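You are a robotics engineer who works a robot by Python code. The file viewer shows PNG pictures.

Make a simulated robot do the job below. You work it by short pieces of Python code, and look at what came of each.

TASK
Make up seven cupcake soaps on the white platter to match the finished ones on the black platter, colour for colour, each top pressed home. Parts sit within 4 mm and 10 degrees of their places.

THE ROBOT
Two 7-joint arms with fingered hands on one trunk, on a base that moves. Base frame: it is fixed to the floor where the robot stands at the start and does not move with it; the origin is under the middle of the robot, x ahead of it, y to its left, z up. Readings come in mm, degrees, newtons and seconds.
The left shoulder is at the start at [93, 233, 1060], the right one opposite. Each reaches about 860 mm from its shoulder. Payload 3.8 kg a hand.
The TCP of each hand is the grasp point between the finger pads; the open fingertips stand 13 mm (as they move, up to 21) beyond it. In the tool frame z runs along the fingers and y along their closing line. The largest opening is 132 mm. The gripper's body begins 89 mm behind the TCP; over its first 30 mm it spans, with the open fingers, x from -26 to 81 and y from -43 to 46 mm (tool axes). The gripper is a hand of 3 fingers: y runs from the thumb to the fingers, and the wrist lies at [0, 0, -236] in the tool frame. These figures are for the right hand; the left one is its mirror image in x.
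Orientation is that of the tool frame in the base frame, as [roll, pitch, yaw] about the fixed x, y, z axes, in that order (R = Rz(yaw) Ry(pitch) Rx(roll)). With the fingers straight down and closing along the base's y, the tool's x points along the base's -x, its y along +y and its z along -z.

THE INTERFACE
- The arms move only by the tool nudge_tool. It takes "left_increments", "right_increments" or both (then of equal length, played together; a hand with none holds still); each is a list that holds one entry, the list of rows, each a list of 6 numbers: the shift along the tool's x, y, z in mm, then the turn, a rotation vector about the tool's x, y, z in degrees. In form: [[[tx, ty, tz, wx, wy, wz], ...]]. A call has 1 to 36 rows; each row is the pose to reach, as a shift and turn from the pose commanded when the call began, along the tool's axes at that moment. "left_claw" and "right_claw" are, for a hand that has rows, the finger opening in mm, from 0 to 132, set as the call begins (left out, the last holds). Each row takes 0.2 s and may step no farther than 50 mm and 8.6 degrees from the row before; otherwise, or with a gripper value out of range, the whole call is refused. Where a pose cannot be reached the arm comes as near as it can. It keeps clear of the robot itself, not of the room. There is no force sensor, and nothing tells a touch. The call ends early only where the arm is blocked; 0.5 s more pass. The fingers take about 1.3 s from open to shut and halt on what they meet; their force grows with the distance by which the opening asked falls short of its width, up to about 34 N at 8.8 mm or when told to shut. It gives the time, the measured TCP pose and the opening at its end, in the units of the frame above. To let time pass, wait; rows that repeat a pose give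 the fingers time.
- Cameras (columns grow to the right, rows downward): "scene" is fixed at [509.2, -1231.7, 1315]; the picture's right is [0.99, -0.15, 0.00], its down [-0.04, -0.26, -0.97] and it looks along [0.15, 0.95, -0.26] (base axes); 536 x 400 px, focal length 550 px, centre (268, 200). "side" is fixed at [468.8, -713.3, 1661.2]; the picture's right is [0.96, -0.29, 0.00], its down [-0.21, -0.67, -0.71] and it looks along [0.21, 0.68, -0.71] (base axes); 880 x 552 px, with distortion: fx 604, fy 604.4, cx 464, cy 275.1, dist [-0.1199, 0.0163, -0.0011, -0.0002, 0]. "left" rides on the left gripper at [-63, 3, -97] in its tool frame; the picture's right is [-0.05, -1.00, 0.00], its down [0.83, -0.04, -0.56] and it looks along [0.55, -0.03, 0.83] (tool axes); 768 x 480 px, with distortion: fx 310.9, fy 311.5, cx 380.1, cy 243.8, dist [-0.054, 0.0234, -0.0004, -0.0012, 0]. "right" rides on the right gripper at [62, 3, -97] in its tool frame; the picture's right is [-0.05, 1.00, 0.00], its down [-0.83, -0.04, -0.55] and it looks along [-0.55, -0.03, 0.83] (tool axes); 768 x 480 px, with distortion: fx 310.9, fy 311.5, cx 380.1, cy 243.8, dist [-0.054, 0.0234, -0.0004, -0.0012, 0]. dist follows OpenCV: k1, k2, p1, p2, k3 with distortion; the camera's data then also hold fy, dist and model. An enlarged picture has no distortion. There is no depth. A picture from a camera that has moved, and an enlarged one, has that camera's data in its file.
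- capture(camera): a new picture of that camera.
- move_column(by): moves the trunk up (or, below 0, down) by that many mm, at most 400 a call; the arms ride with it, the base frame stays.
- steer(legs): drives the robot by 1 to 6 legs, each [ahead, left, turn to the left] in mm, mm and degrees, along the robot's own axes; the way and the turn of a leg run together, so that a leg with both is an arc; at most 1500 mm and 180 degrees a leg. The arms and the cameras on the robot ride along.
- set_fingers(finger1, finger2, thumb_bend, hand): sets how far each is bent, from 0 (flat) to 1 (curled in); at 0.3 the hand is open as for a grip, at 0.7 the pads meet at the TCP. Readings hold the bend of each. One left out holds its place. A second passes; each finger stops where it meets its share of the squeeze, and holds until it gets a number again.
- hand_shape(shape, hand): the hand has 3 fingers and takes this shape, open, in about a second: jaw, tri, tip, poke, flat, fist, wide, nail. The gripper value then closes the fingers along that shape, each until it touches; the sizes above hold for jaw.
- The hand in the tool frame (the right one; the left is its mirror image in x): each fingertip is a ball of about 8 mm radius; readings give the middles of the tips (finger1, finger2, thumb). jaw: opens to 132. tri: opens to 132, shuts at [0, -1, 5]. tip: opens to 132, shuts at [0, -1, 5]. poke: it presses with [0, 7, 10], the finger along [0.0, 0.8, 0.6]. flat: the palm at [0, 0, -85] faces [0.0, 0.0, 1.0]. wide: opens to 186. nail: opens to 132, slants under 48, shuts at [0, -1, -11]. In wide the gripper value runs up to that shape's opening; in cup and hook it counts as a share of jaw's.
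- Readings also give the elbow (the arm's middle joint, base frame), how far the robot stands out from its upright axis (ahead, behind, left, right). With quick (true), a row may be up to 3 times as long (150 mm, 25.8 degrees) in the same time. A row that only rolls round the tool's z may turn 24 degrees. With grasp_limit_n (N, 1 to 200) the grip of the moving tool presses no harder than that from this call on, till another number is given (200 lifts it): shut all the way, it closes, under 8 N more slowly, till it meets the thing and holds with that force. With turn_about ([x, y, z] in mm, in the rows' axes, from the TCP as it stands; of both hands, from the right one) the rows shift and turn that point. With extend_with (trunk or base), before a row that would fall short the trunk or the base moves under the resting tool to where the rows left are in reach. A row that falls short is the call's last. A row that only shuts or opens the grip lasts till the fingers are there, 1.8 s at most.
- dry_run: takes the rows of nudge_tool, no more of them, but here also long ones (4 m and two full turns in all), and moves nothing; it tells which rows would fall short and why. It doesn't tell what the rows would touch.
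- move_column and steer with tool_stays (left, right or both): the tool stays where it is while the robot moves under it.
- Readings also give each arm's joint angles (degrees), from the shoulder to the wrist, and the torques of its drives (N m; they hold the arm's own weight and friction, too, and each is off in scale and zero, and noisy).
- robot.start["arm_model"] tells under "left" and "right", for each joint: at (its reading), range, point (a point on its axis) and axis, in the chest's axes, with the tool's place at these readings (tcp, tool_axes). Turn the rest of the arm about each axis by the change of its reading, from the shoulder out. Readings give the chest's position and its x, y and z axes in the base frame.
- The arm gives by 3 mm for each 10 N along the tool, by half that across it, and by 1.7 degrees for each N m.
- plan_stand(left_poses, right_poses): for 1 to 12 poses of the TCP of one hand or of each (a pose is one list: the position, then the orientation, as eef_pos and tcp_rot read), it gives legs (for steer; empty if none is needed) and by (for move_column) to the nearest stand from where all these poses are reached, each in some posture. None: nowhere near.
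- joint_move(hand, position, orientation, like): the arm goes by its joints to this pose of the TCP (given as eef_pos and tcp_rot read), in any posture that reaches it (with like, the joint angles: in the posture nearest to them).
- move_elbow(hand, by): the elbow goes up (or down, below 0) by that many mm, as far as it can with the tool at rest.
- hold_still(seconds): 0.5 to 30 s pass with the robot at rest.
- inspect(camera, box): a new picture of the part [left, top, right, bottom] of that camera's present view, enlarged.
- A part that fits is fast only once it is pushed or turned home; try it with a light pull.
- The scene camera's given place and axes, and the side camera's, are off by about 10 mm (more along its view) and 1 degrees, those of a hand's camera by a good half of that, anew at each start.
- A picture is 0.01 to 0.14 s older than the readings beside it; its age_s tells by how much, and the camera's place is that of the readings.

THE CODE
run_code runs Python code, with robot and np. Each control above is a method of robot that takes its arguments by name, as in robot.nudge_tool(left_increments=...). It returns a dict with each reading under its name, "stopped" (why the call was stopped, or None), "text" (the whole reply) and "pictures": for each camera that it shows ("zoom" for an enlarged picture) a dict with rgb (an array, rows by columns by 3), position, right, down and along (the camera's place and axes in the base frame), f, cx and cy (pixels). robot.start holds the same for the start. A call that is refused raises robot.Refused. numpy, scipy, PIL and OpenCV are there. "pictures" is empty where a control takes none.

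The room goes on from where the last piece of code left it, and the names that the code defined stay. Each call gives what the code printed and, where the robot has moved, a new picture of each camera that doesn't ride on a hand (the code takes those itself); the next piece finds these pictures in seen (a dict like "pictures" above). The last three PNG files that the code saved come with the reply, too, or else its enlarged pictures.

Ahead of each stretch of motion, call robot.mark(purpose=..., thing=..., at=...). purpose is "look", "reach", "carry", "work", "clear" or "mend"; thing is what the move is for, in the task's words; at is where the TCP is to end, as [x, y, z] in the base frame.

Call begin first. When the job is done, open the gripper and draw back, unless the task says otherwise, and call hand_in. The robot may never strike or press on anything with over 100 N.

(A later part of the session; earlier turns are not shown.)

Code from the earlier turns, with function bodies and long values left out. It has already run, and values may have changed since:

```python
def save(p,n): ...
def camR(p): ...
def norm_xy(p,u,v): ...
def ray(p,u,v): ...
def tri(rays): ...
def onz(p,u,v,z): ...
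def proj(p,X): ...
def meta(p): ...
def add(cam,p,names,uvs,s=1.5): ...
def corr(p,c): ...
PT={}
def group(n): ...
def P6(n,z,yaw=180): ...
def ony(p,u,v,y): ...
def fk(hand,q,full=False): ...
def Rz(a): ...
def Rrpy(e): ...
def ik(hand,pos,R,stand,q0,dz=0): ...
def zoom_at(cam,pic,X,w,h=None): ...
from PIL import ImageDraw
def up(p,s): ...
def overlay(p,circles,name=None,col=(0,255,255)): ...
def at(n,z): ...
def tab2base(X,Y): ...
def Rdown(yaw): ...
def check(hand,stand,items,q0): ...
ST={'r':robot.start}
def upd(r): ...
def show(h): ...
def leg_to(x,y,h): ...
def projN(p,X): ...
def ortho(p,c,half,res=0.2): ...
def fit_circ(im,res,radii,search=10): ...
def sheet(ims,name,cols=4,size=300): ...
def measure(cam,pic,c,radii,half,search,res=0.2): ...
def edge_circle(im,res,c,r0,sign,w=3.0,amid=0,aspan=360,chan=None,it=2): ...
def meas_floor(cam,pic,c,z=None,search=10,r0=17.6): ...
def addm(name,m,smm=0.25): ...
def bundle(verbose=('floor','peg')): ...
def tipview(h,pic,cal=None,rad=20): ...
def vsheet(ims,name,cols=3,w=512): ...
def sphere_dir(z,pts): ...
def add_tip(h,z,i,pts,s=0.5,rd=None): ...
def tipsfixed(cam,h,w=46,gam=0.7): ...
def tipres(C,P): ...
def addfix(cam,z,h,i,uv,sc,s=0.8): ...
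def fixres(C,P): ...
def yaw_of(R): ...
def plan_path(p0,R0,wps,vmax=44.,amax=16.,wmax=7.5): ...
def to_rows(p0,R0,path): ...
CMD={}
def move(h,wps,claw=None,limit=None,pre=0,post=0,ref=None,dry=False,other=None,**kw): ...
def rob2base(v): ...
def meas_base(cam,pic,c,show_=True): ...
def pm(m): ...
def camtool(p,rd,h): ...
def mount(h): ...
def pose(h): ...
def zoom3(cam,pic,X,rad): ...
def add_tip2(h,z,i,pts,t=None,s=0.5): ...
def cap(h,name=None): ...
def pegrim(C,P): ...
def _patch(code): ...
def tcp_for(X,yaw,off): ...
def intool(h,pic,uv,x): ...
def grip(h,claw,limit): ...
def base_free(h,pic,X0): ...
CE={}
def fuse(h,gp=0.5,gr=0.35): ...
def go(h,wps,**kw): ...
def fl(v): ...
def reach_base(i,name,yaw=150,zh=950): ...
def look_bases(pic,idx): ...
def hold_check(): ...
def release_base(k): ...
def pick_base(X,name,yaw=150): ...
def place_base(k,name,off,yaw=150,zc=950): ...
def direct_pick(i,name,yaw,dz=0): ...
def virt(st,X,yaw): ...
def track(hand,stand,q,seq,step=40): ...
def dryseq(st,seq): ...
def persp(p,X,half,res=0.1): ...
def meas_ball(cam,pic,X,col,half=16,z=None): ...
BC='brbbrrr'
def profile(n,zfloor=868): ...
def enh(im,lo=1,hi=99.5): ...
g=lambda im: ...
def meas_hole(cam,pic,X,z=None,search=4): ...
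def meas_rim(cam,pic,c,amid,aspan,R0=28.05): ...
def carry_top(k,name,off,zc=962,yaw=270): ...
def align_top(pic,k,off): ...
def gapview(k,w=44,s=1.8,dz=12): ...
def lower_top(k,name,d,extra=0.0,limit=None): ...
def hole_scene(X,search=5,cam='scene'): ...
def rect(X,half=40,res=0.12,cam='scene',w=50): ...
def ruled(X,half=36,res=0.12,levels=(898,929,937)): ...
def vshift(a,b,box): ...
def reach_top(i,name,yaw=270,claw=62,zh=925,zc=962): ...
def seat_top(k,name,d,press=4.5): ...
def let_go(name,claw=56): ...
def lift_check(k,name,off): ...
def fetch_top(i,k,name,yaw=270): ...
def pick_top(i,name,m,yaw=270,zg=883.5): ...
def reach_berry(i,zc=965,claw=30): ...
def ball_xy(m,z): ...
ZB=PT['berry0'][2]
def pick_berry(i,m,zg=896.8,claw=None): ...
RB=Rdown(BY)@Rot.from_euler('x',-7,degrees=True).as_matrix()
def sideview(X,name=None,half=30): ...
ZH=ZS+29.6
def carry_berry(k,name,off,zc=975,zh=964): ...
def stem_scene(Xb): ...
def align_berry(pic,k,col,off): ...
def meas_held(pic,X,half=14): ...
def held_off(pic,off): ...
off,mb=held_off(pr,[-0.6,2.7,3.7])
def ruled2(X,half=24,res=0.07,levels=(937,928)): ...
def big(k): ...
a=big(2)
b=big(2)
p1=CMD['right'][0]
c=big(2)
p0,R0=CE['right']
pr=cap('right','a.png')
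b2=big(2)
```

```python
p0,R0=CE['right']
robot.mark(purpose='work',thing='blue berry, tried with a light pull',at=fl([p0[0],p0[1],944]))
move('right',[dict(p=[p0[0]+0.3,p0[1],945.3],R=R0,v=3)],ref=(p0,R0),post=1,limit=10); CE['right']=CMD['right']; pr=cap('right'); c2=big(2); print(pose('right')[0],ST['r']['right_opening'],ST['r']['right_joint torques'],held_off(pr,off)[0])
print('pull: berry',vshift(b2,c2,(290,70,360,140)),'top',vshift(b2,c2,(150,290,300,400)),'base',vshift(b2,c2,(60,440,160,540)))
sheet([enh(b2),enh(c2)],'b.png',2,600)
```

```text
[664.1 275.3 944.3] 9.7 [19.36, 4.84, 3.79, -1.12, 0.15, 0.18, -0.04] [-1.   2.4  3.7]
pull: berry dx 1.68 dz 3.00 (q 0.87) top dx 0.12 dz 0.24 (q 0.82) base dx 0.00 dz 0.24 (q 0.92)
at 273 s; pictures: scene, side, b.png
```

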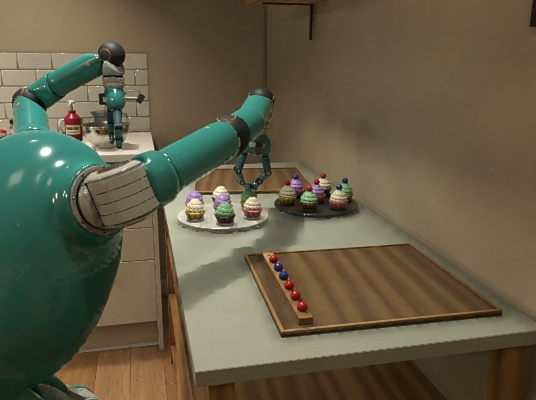

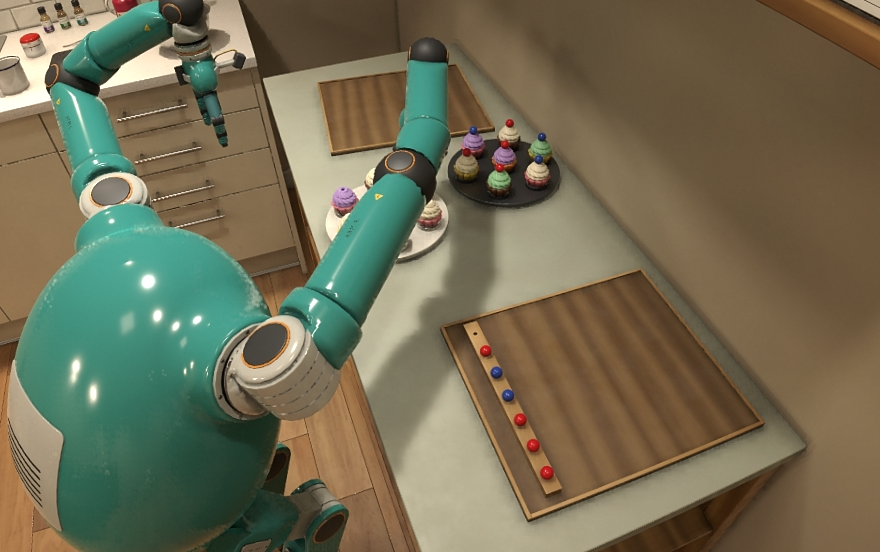

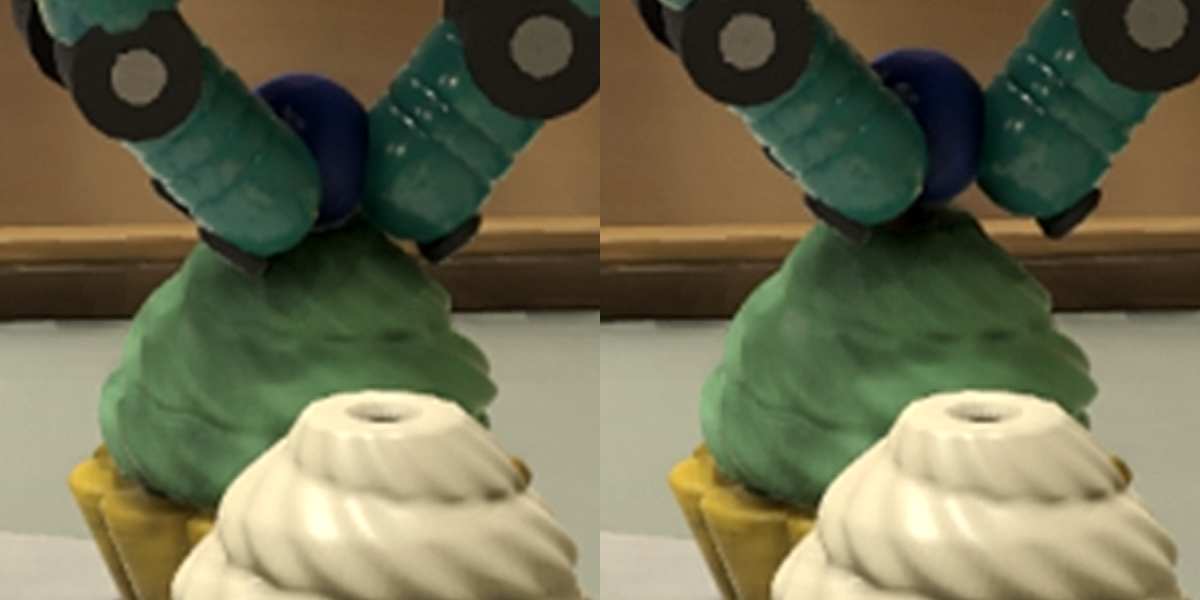

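```python
p0,R0=CE['right']
robot.mark(purpose='carry',thing='blue berry',at=fl([p0[0],p0[1],940.5]))
move('right',[dict(p=[p0[0]-0.7,p0[1],939.5],R=R0,v=3)],ref=(p0,R0)); CE['right']=CMD['right']
BOFF=np.array([-0.4,2.9,3.7])
def berry_out(k,col):
    p0=CE['right'][0]; robot.mark(purpose='clear',thing=('red' if col=='r' else 'blue')+' berry',at=fl([p0[0],p0[1],970])); grip('right',28,8)
    pic=cap('right'); mb=meas_held(pic,at('seat%d'%k,937)); print('  placed berry',k,ball_xy(mb,937.0)-at('seat%d'%k,937),'r %.1f'%mb['r']); return ruled2(at('seat%d'%k,930))
def reach_berry(i,zc=970):
    name=('red' if BC[i]=='r' else 'blue')+' berry'; p0=CE['right'][0]; X=at('berry%d'%i,922)-RB@BOFF
    robot.mark(purpose='reach',thing=name,at=fl([X[0],X[1],894]))
    pic=go('right',[dict(p=[p0[0],p0[1],zc],R=RB,v=16,r=10),dict(p=[p0[0]+(X[0]-p0[0])*.5,60,zc],r=80),dict(p=[X[0],X[1],950],r=22),dict(p=X,v=16)])
    m=meas_held(pic,PT['berry%d'%i]); print('  berry - map',ball_xy(m,ZB)-PT['berry%d'%i],'r %.2f'%m['r'],'q %.0f'%m['n'])
    return pic,m
I=berry_out(2,'b'); I.save('b.png')
pr,m=reach_berry(1); save(pr,'a.png'); m['I'].save('c.png')
```

```text
placed berry 2 [0.3 1.  0. ] r 9.5
  t 278.6 at [ 669.6 -160.7  925.2] err [ 0.1  0.1 -0.1] rpy [172.8, -0.2, -88.2] open 28.9
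  berry - map [ 0.1 -0.4 -0. ] r 9.50 q 172
at 279 s; pictures: scene, side, b.png, a.png, c.png
```

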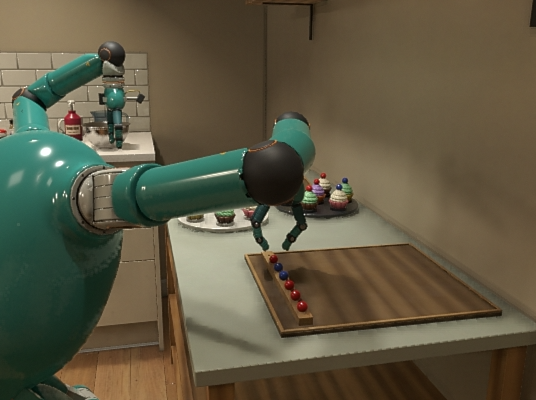

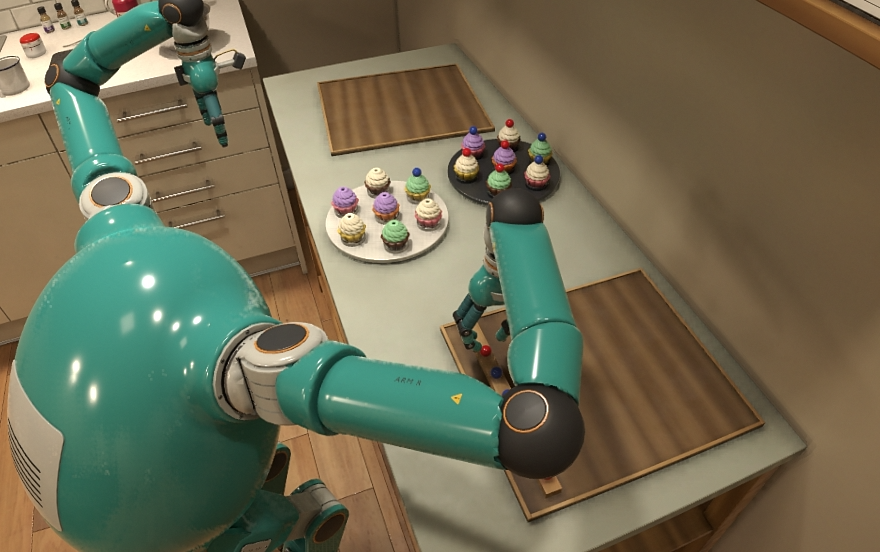

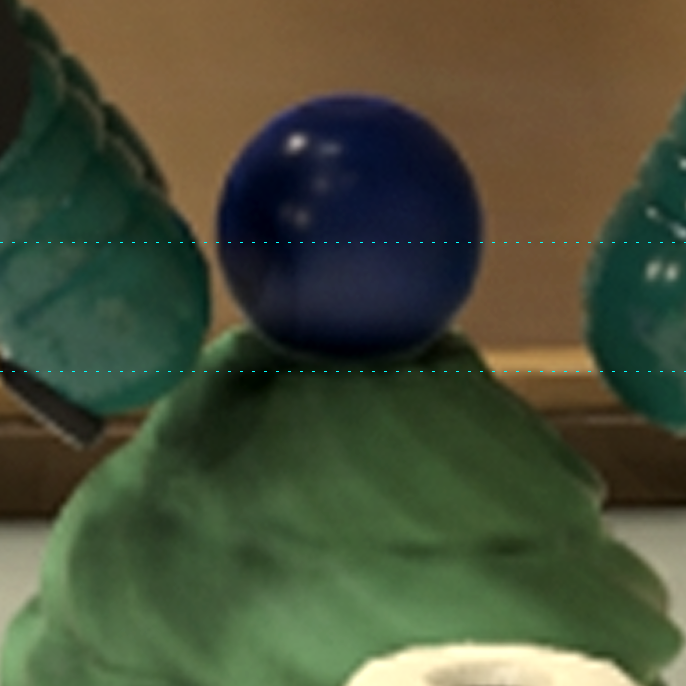

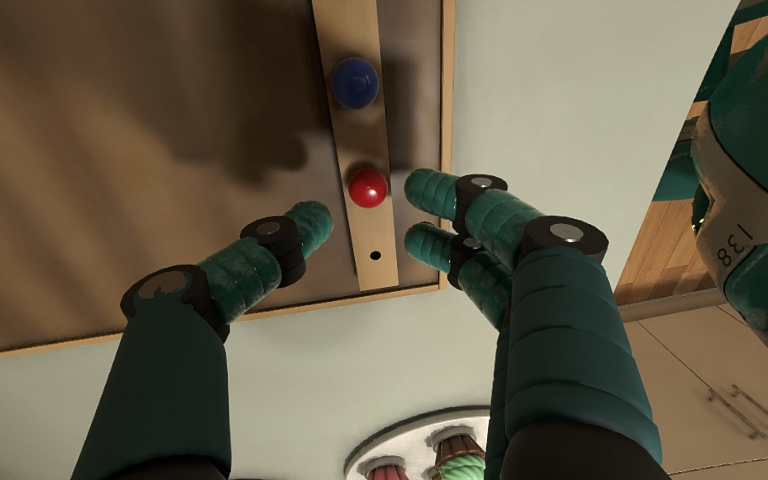

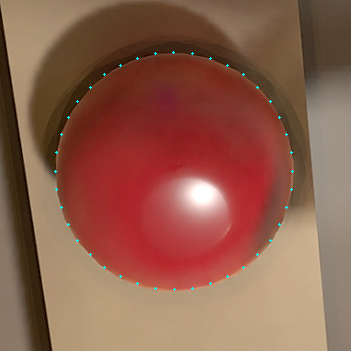

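```python
def pick_berry(i,m):
    name=('red' if BC[i]=='r' else 'blue')+' berry'
    p,R=pose('right'); p0,R0=CE['right']; X=ball_xy(m,ZB); G=X-RB@BOFF; G[:2]+=(p0-p)[:2]; G[2]+=0.5*(p0-p)[2]-0.2
    robot.mark(purpose='reach',thing=name,at=fl(G))
    pic=go('right',[dict(p=G+[0,0,14],R=RB,v=12),dict(p=G,v=8)]); p,R=pose('right'); mb=meas_held(pic,X); o=R.T@(ball_xy(mb,ZB)-p); print('  before closing: in tool',o,'r %.2f'%mb['r'])
    e=R@(o-BOFF); e[2]*=0.5; e=np.where(np.abs(e)>0.5,e,0)
    p0,R0=CMD['right']; move('right',[dict(p=p0+e,R=R0)],ref=(p0,R0),post=2,claw=8,limit=8); CE['right']=(CE['right'][0]+e,CE['right'][1])
    pic=cap('right'); off,mb=held_off(pic,BOFF); print('  held: open',ST['r']['right_opening'],ST['r']['right_fingertips'],'in tool',off,'r %.2f'%mb['r'],'z',pose('right')[0][2]); return pic,off,mb
pr,off,mb=pick_berry(1,m); save(pr,'a.png'); sideview(PT['berry1'],'b.png')
def berry_wps(k,off,Rk,zc=972,zh=962):
    p0,R0=CE['right']; H=at('seat%d'%k,zh)-Rk@np.array(off)
    return H,[dict(p=p0+[0,0,12],R=R0,v=5,r=0),dict(p=[p0[0],p0[1],zc-10],R=RB,v=20,r=30),dict(p=[(p0[0]+H[0])/2,60,zc],R=Rk,r=80),dict(p=[H[0],H[1],zc],r=7),dict(p=H,v=12)]
go('right',berry_wps(1,off,RB)[1],dry=True); go('right',berry_wps(0,off,RB)[1],dry=True)
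```

```text
t 282.0 at [ 668.8 -161.6  894.2] err [-0.6 -0.5  0.7] rpy [172.8, -0.2, -88.2] open 28.9
  before closing: in tool [-0.7  2.   4.1] r 9.40
  held: open 13.4 [[12.2, 11.9, 3.9], [-12.4, 14.4, 3.3], [0.6, -13.2, 2.8]] in tool [-0.6  3.5  3.7] r 9.50 z 894.3904200161107
19 rows; every row is in reach
right fingertips at the last pose, as now bent (base frame): [[575.0, 306.0, 963.0], [572.0, 330.0, 963.0], [599.0, 319.0, 961.0]]
19 rows; every row is in reach
right fingertips at the last pose, as now bent (base frame): [[499.0, 261.0, 963.0], [496.0, 285.0, 963.0], [524.0, 274.0, 961.0]]
at 284 s; pictures: scene, side, a.png, b.png
```

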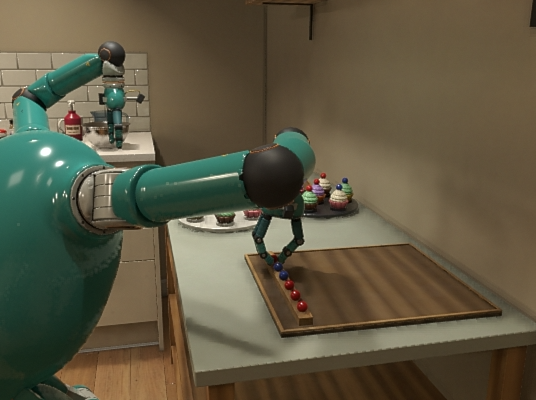

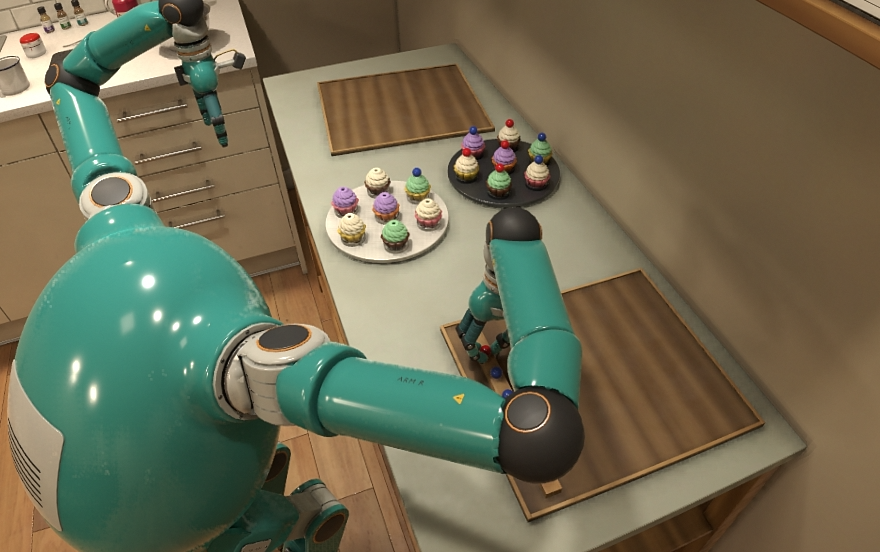

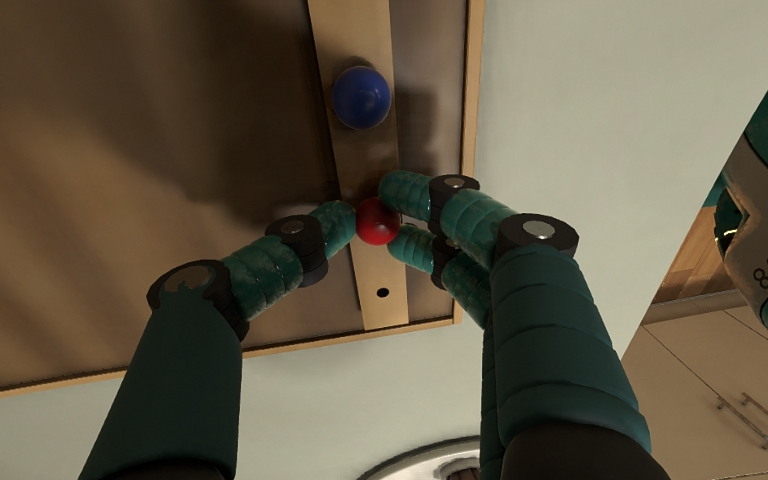

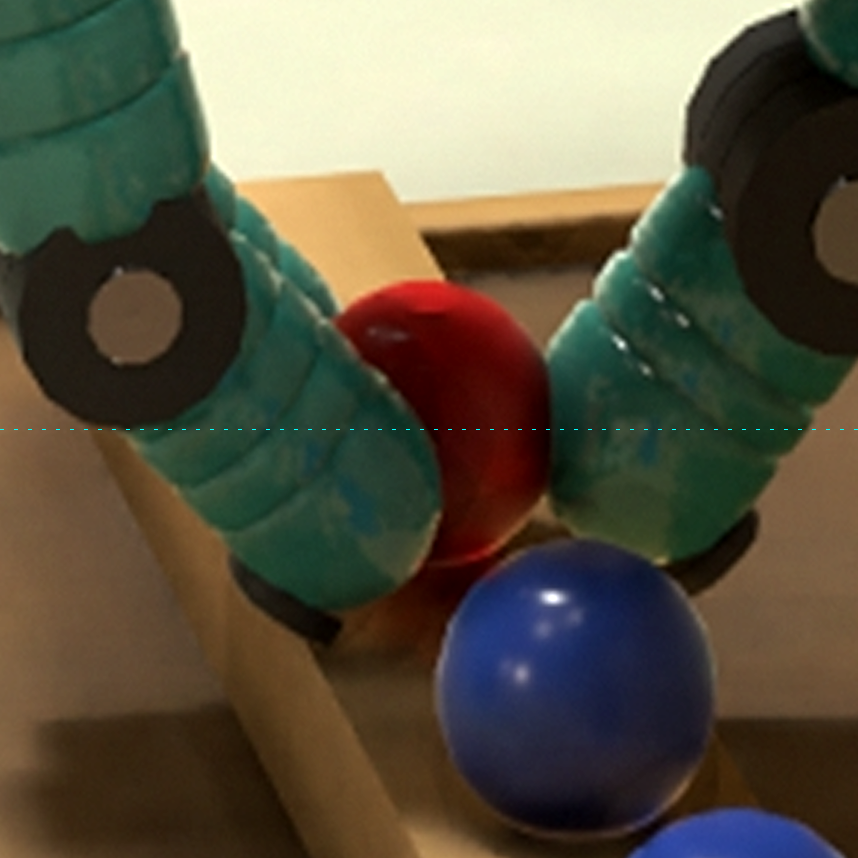

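```python
def stem_dx(Xb):
    """sideways offset of stem tip and of the hole from the berry's centre, seen from the scene camera"""
    im=rect(Xb-[0,0,15],30,0.07,w=44); return im
def carry_berry(k,col,off):
    name=('red' if col=='r' else 'blue')+' berry'; H,wps=berry_wps(k,off,RB)
    robot.mark(purpose='carry',thing=name,at=fl(H-[0,0,25]))
    pic=go('right',wps); save(pic,'a.png'); p,R=pose('right'); off,mb=held_off(pic,[-0.8,2.8,3.7]); Xb=p+R@off; mh=meas_hole('right',pic,at('seat%d'%k,ZH))
    print('  berry in tool',off,'r %.2f'%mb['r'],'q %.0f'%mb['n'],'| hole - map',mh['X']-at('seat%d'%k,ZH),'q %.0f'%mh['n'],'| hole - berry',mh['X']-Xb)
    I=enh(rect(Xb-[0,0,15],30,0.07,w=44)); D=ImageDraw.Draw(I); n=I.size[0]
    for y in range(0,n,14): D.line([n/2,y,n/2,y+2],fill=(0,255,255))
    I.save('b.png'); sheet([mb['I'],mh['I']],'c.png',2,400)
    return Xb,mh['X']
Xb,Xh=carry_berry(1,'r',off)
```

```text
t 287.8 at [586.6 316.5 967.1] err [-1.2 -2.1  1.9] rpy [172.9, -0.2, -87.6] open 10.8
  berry in tool [-0.6  3.   3.7] r 9.40 q 106 | hole - map [-0.8  0.1  0. ] q 608 | hole - berry [ -0.1   2.2 -36.2]
at 288 s; pictures: scene, side, a.png, b.png, c.png
```

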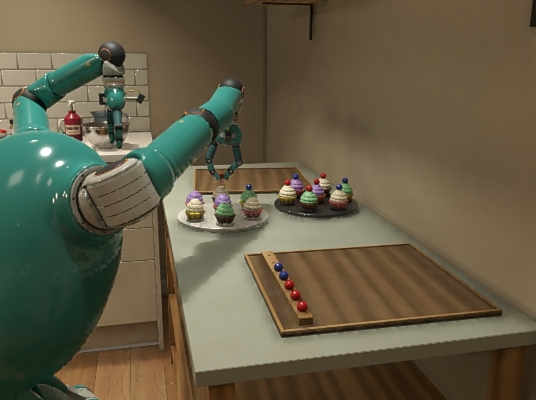

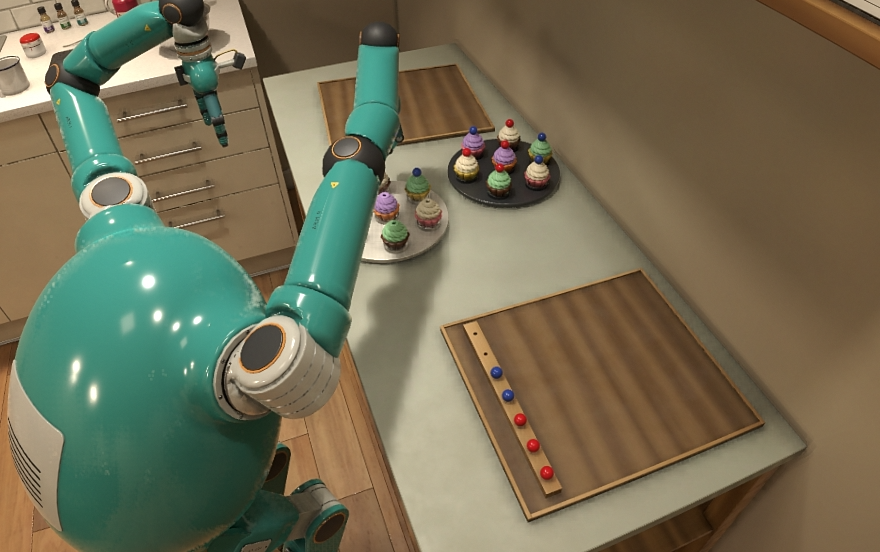

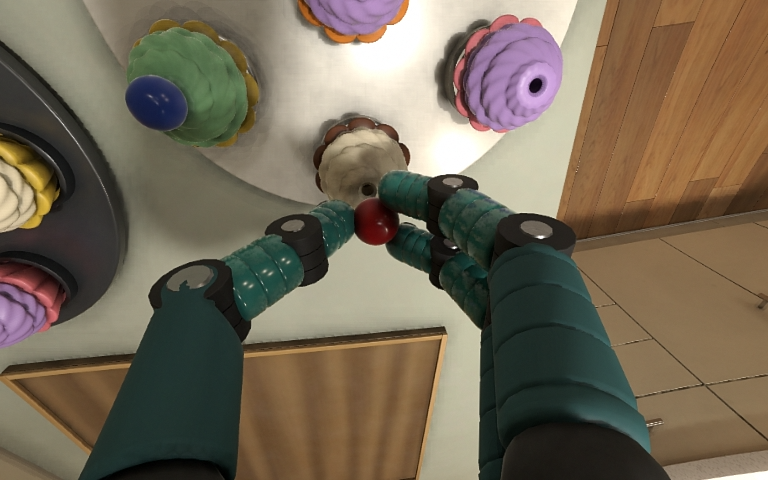

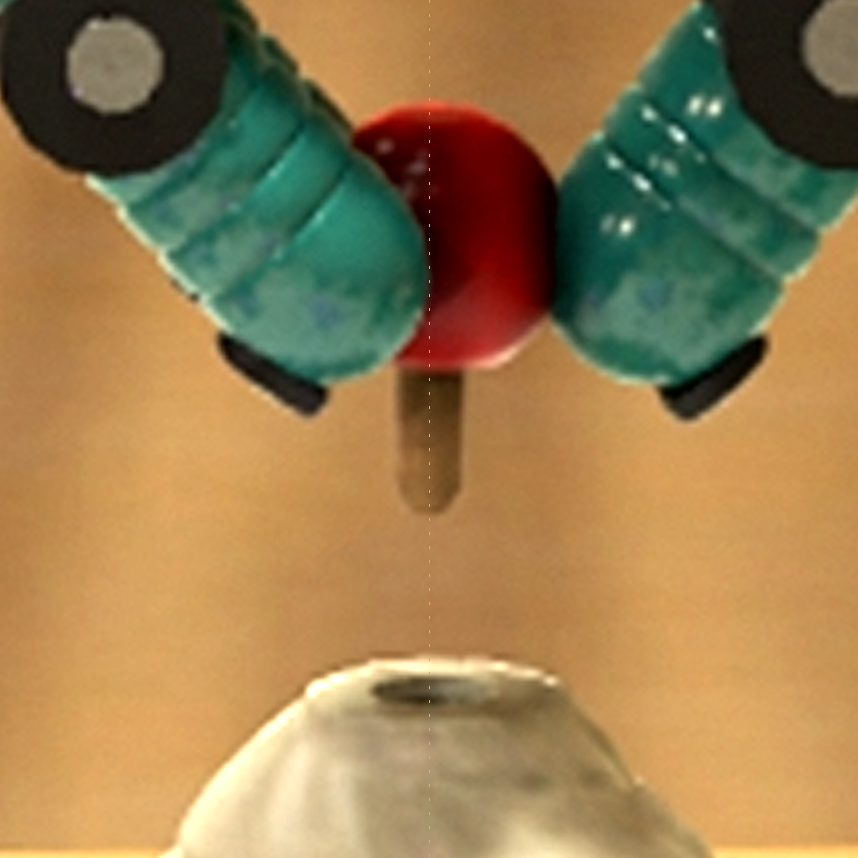

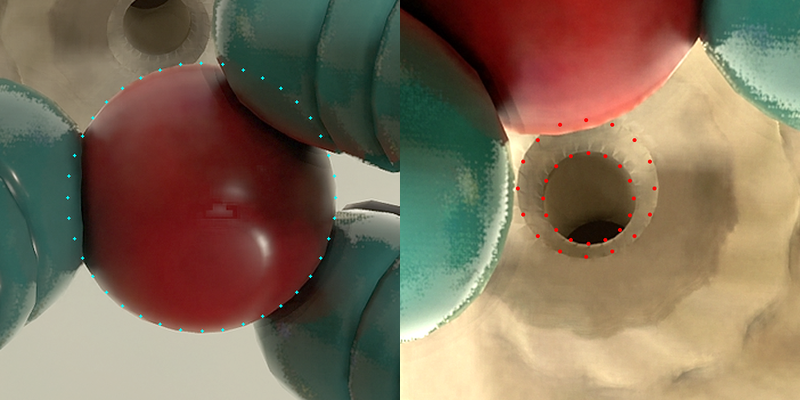

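```python
def seat_berry(k,col,Xb,Xh,dx=0):
    name=('red' if col=='r' else 'blue')+' berry'; p0,R0=CE['right']; p,R=pose('right')
    d=Xh-Xb; d[0]+=dx; d[2]=936.8-(Xb[2]+(p0-p)[2]); T=p0+d
    robot.mark(purpose='carry',thing=name,at=fl(T))
    move('right',[dict(p=[T[0],T[1],p0[2]-5],R=R0,v=6,r=2),dict(p=T,R=R0,v=3.8)],ref=(p0,R0)); CE['right']=CMD['right']
    pic=cap('right'); off,mb=held_off(pic,[-0.8,2.8,3.7]); print('  seated? tcp',pose('right')[0],'aim',T,'berry in tool',off,'r %.1f'%mb['r'])
    return ruled2(at('seat%d'%k,930)),off
I1,off=seat_berry(1,'r',Xb,Xh); I1.save('b.png')
assert np.linalg.norm(off-[-0.8,2.9,3.7])<1.5
I2=berry_out(1,'r'); sheet([I1,I2],'b.png',2,600)
pr,m=reach_berry(2); save(pr,'a.png')
```

```text
seated? tcp [587.2 319.2 941.7] aim [587.1 319.8 940.1] berry in tool [-0.9  3.5  3.7] r 9.5
  placed berry 1 [-0.1  0.6  0. ] r 9.5
  t 294.9 at [ 671.1 -204.7  924.3] err [-1.3  1.  -1. ] rpy [172.9, 0.0, -88.2] open 29.0
  berry - map [-0.2  0.   0. ] r 9.40 q 175
at 295 s; pictures: scene, side, b.png, a.png
```

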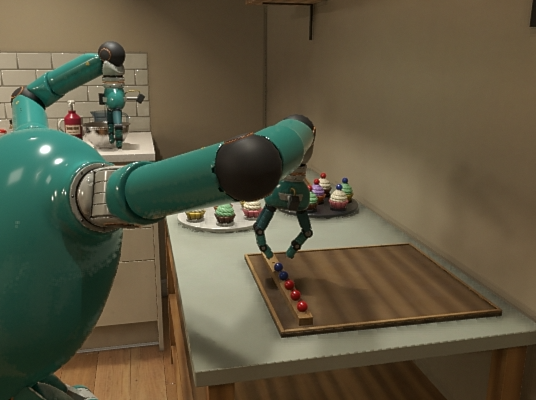

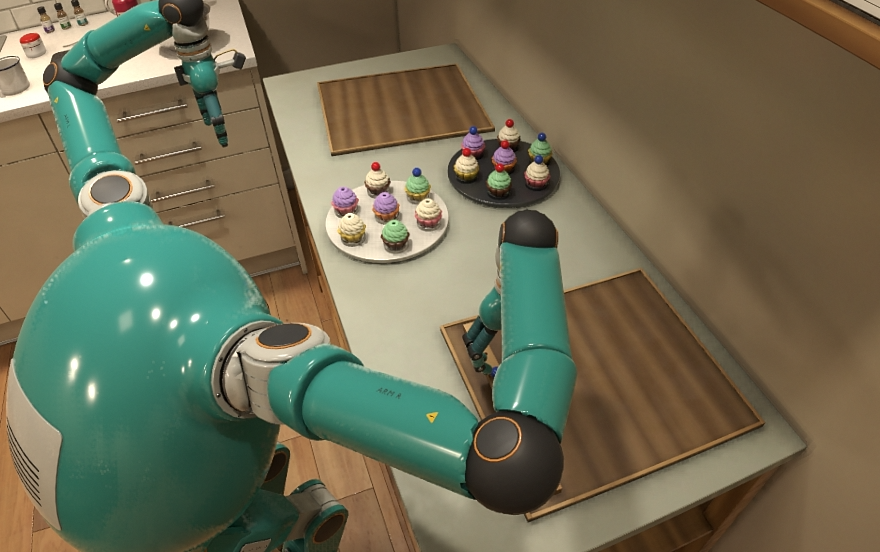

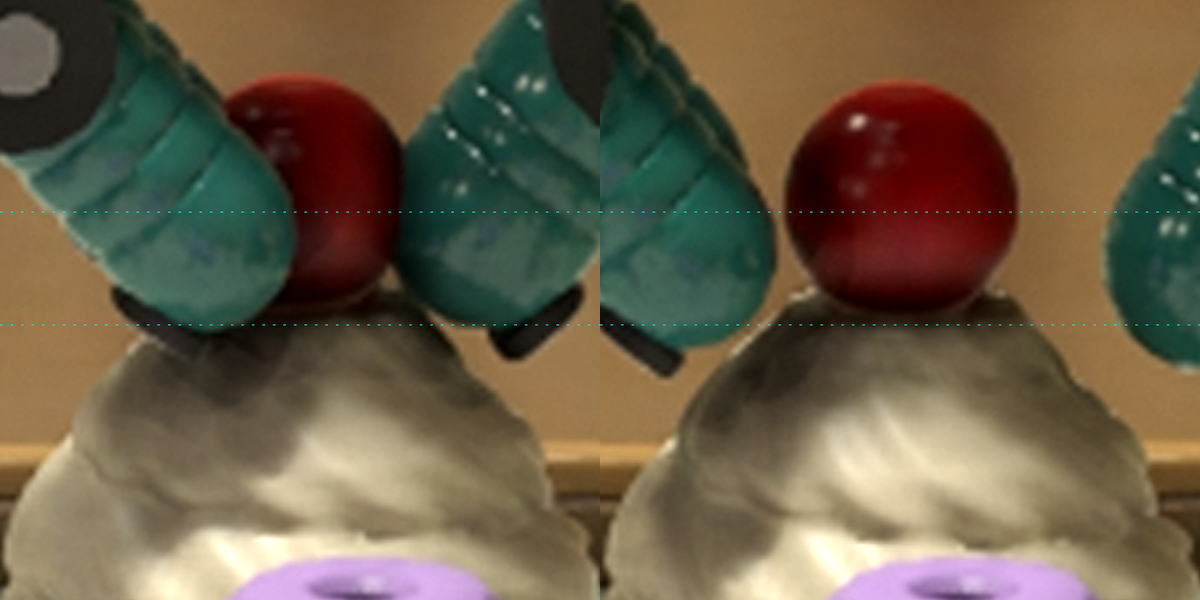

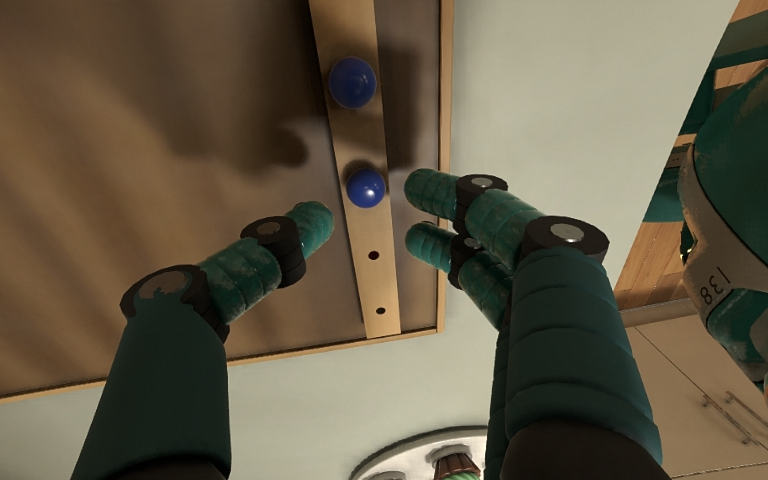

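```python
pr,off,mb=pick_berry(2,m); assert 9<ST['r']['right_opening']<15.5 and np.linalg.norm(off-BOFF)<1.6
Xb,Xh=carry_berry(0,'b',off)
```

```text
t 298.4 at [ 673.9 -205.4  893.1] err [ 1.1  0.8 -0.6] rpy [172.9, -0.1, -88.2] open 29.0
  before closing: in tool [-0.3  4.   3.3] r 9.50
  held: open 14.7 [[12.2, 14.1, 5.3], [-11.9, 14.6, 6.6], [-0.5, -17.0, 4.5]] in tool [0.2 1.5 3.7] r 9.50 z 893.6935635440184
  t 304.0 at [508.4 275.2 965.5] err [-1.6  0.3 -0. ] rpy [173.1, 0.2, -87.7] open 12.4
  berry in tool [-1.   3.   3.7] r 9.50 q 99 | hole - map [-0.8  0.   0. ] q 665 | hole - berry [  2.4  -1.5 -34.5]
at 304 s; pictures: scene, side, a.png, b.png, c.png
```

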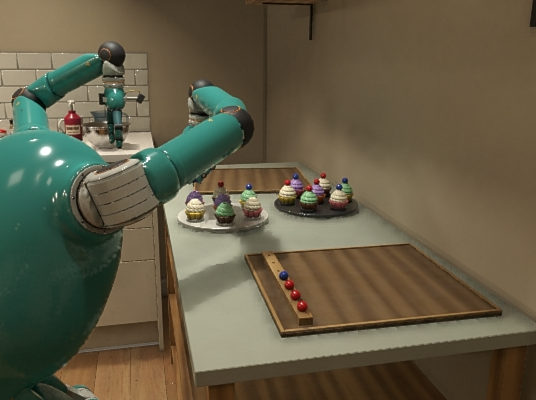

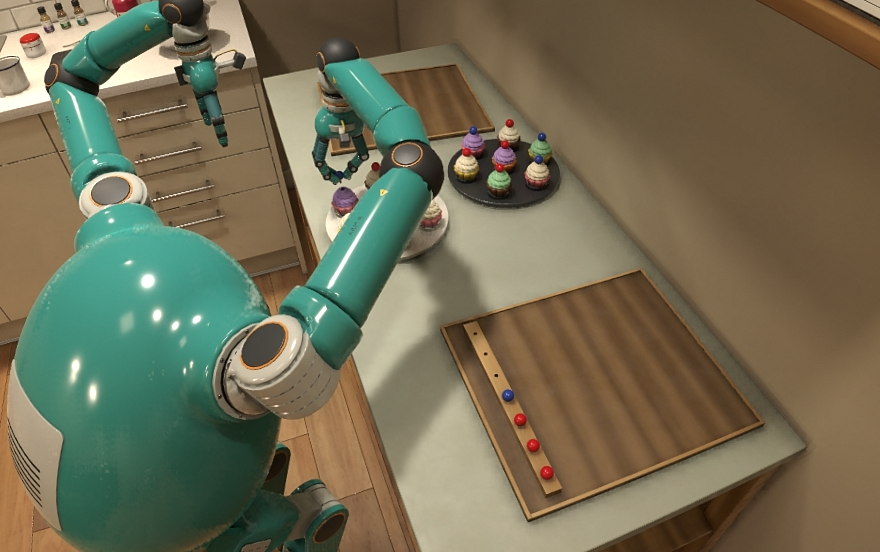

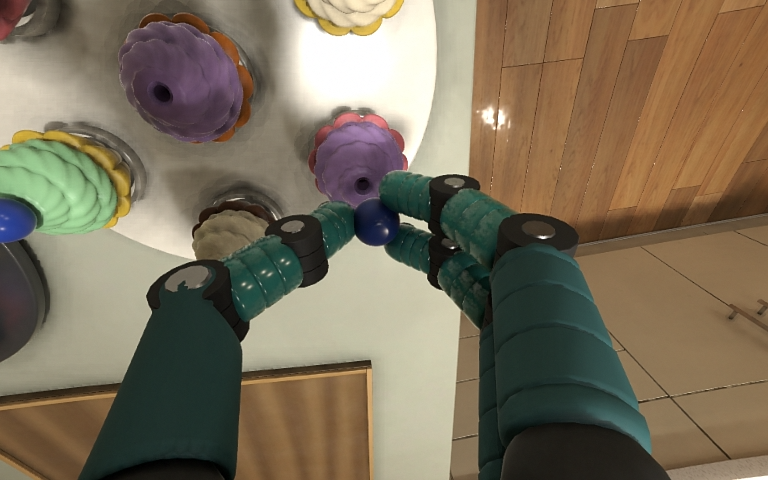

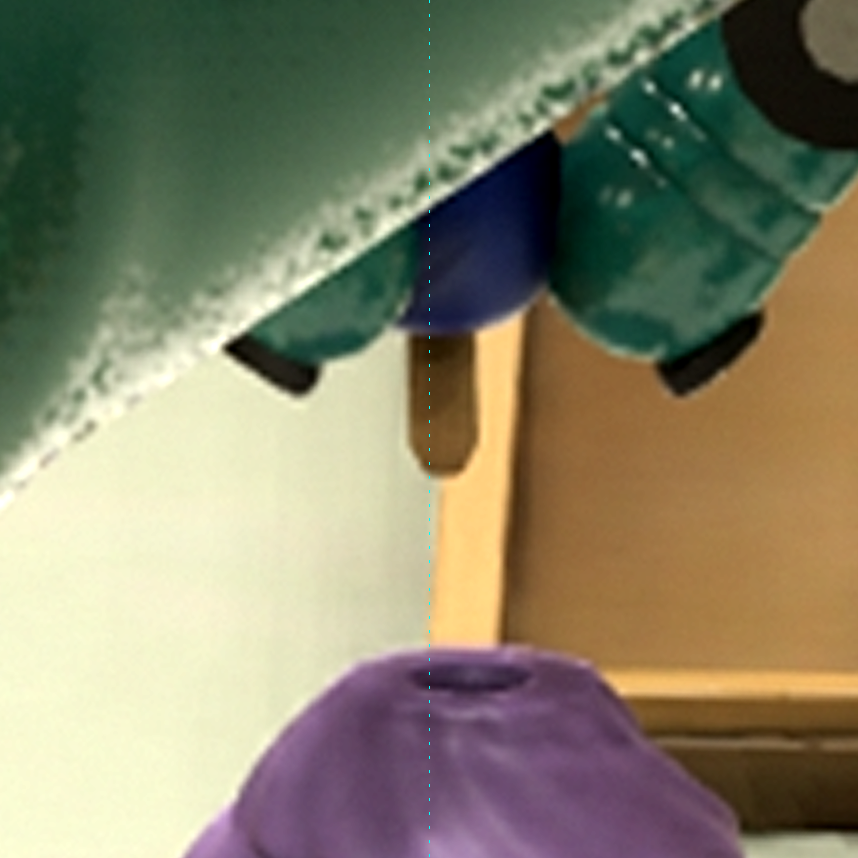

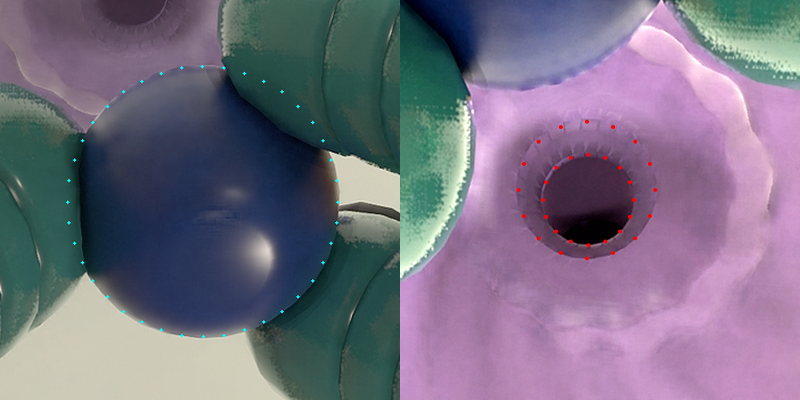

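```python
I1,off=seat_berry(0,'b',Xb,Xh,-0.2); I1.save('d.png')
assert np.linalg.norm(off-[-0.8,2.9,3.7])<1.6
I2=berry_out(0,'b')
pr,m=reach_berry(4)
pr,off,mb=pick_berry(4,m); assert 9<ST['r']['right_opening']<16 and np.linalg.norm(off-BOFF)<2
Xb,Xh=carry_berry(6,'r',off); sheet([I1,I2],'c.png',2,500)
```

```text
seated? tcp [509.5 271.6 940.8] aim [511.3 273.6 940.1] berry in tool [-0.9  3.   3.7] r 9.6
  placed berry 0 [-1.2 -0.9  0. ] r 9.6
  t 311.3 at [ 677.3 -295.5  925. ] err [-1.4  0.  -0.3] rpy [173.1, 0.3, -87.7] open 27.2
  berry - map [-0.4  0.1 -0. ] r 9.40 q 176
  t 314.8 at [ 679.  -296.1  892.8] err [-0.1 -0.8 -0.8] rpy [173.1, 0.3, -87.7] open 27.2
  before closing: in tool [-1.2  3.3  2.8] r 9.40
  held: open 11.0 [[12.6, 14.1, 6.3], [-11.8, 14.9, 5.8], [-0.5, -13.6, 3.2]] in tool [-0.4  3.9  3.7] r 9.50 z 893.8564913990635
  t 320.7 at [590.2 230.8 962.8] err [ 1.4  0.3 -2.4] rpy [173.0, -0.2, -88.3] open 10.6
  berry in tool [-0.7  3.3  3.7] r 9.50 q 95 | hole - map [-0.1  0.2  0. ] q 494 | hole - berry [ -2.1  -0.5 -31.9]
at 321 s; pictures: scene, side, a.png, b.png, c.png
```

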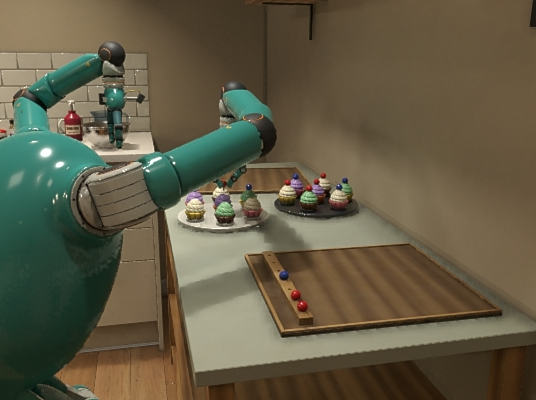

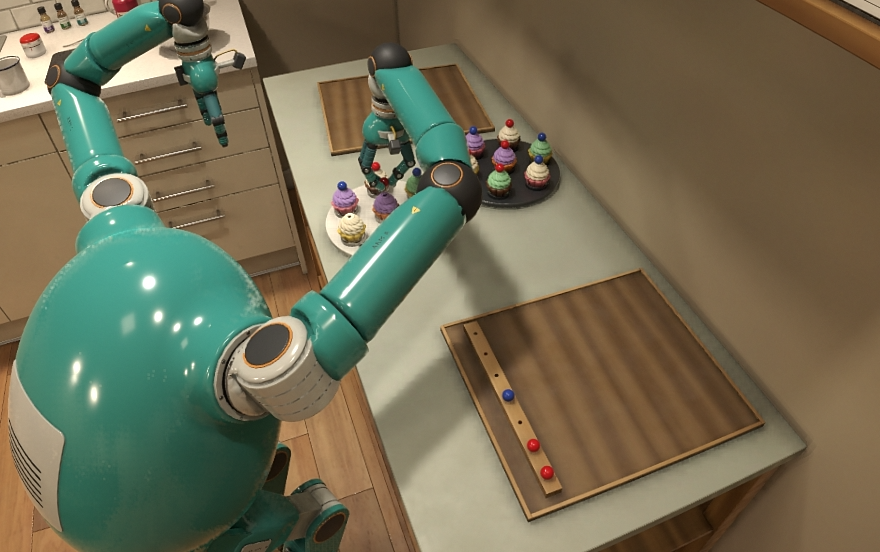

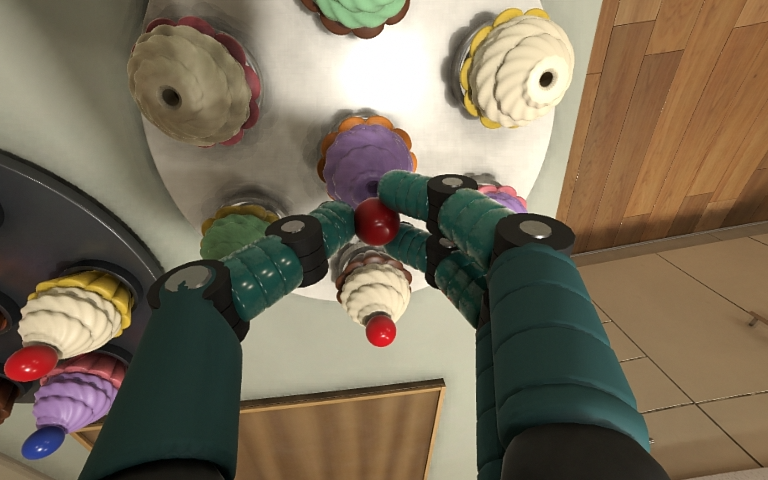

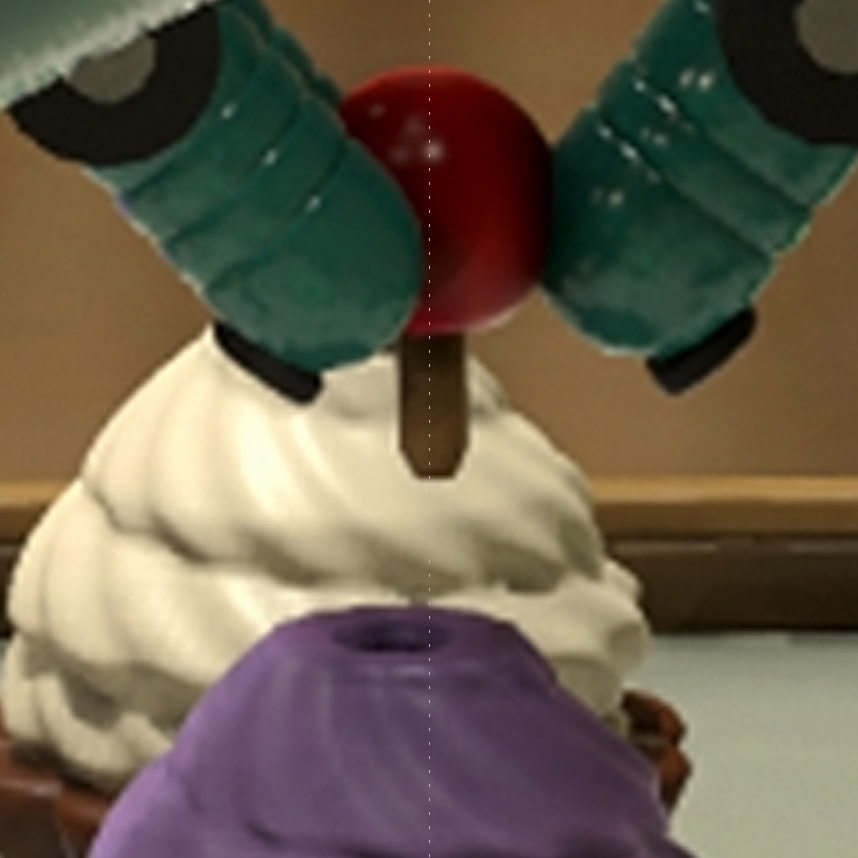

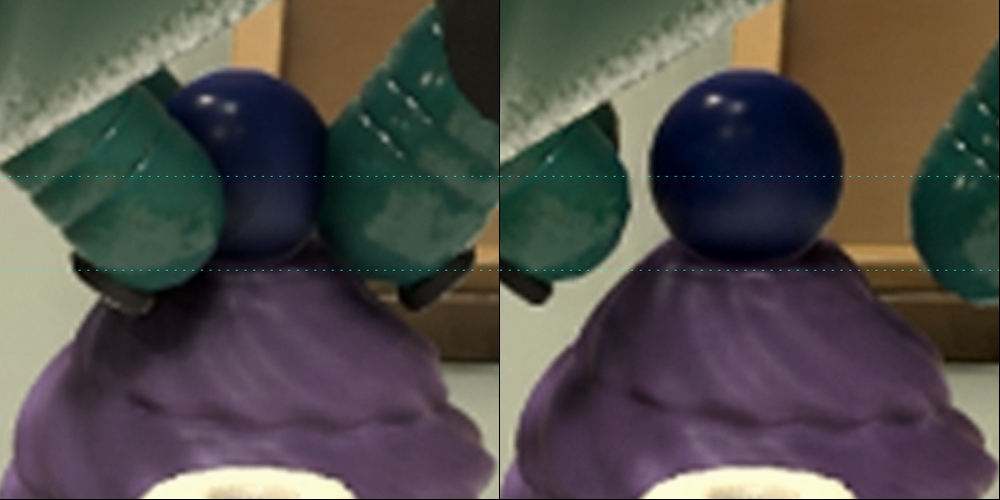

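```python
print(Xb,Xh,BOFF,RB)
print(pose('right'))
```

```text
[586.4 231.4 959.5] [584.3 230.9 927.6] [-0.4  2.9  3.7] [[ 0.  -1.  -0.1]
 [-1.  -0.  -0. ]
 [ 0.   0.1 -1. ]]
(array([590.2, 230.8, 962.8]), array([[ 0. , -1. , -0.1],
       [-1. , -0. , -0. ],
       [ 0. ,  0.1, -1. ]]))
at 321 s; pictures: none, as the robot has not moved
```

```python
I1,off=seat_berry(6,'r',Xb,Xh,-0.5)
assert np.linalg.norm(off-[-0.8,2.9,3.7])<1.6, off
I2=berry_out(6,'r')
sheet([I1,I2],'a.png',2,600)
```

```text
seated? tcp [588.  230.3 940.1] aim [586.8 230.2 940.1] berry in tool [-1.   3.3  3.7] r 9.6
  placed berry 6 [-0.5  0.6  0. ] r 9.5
at 324 s; pictures: scene, side, a.png
```

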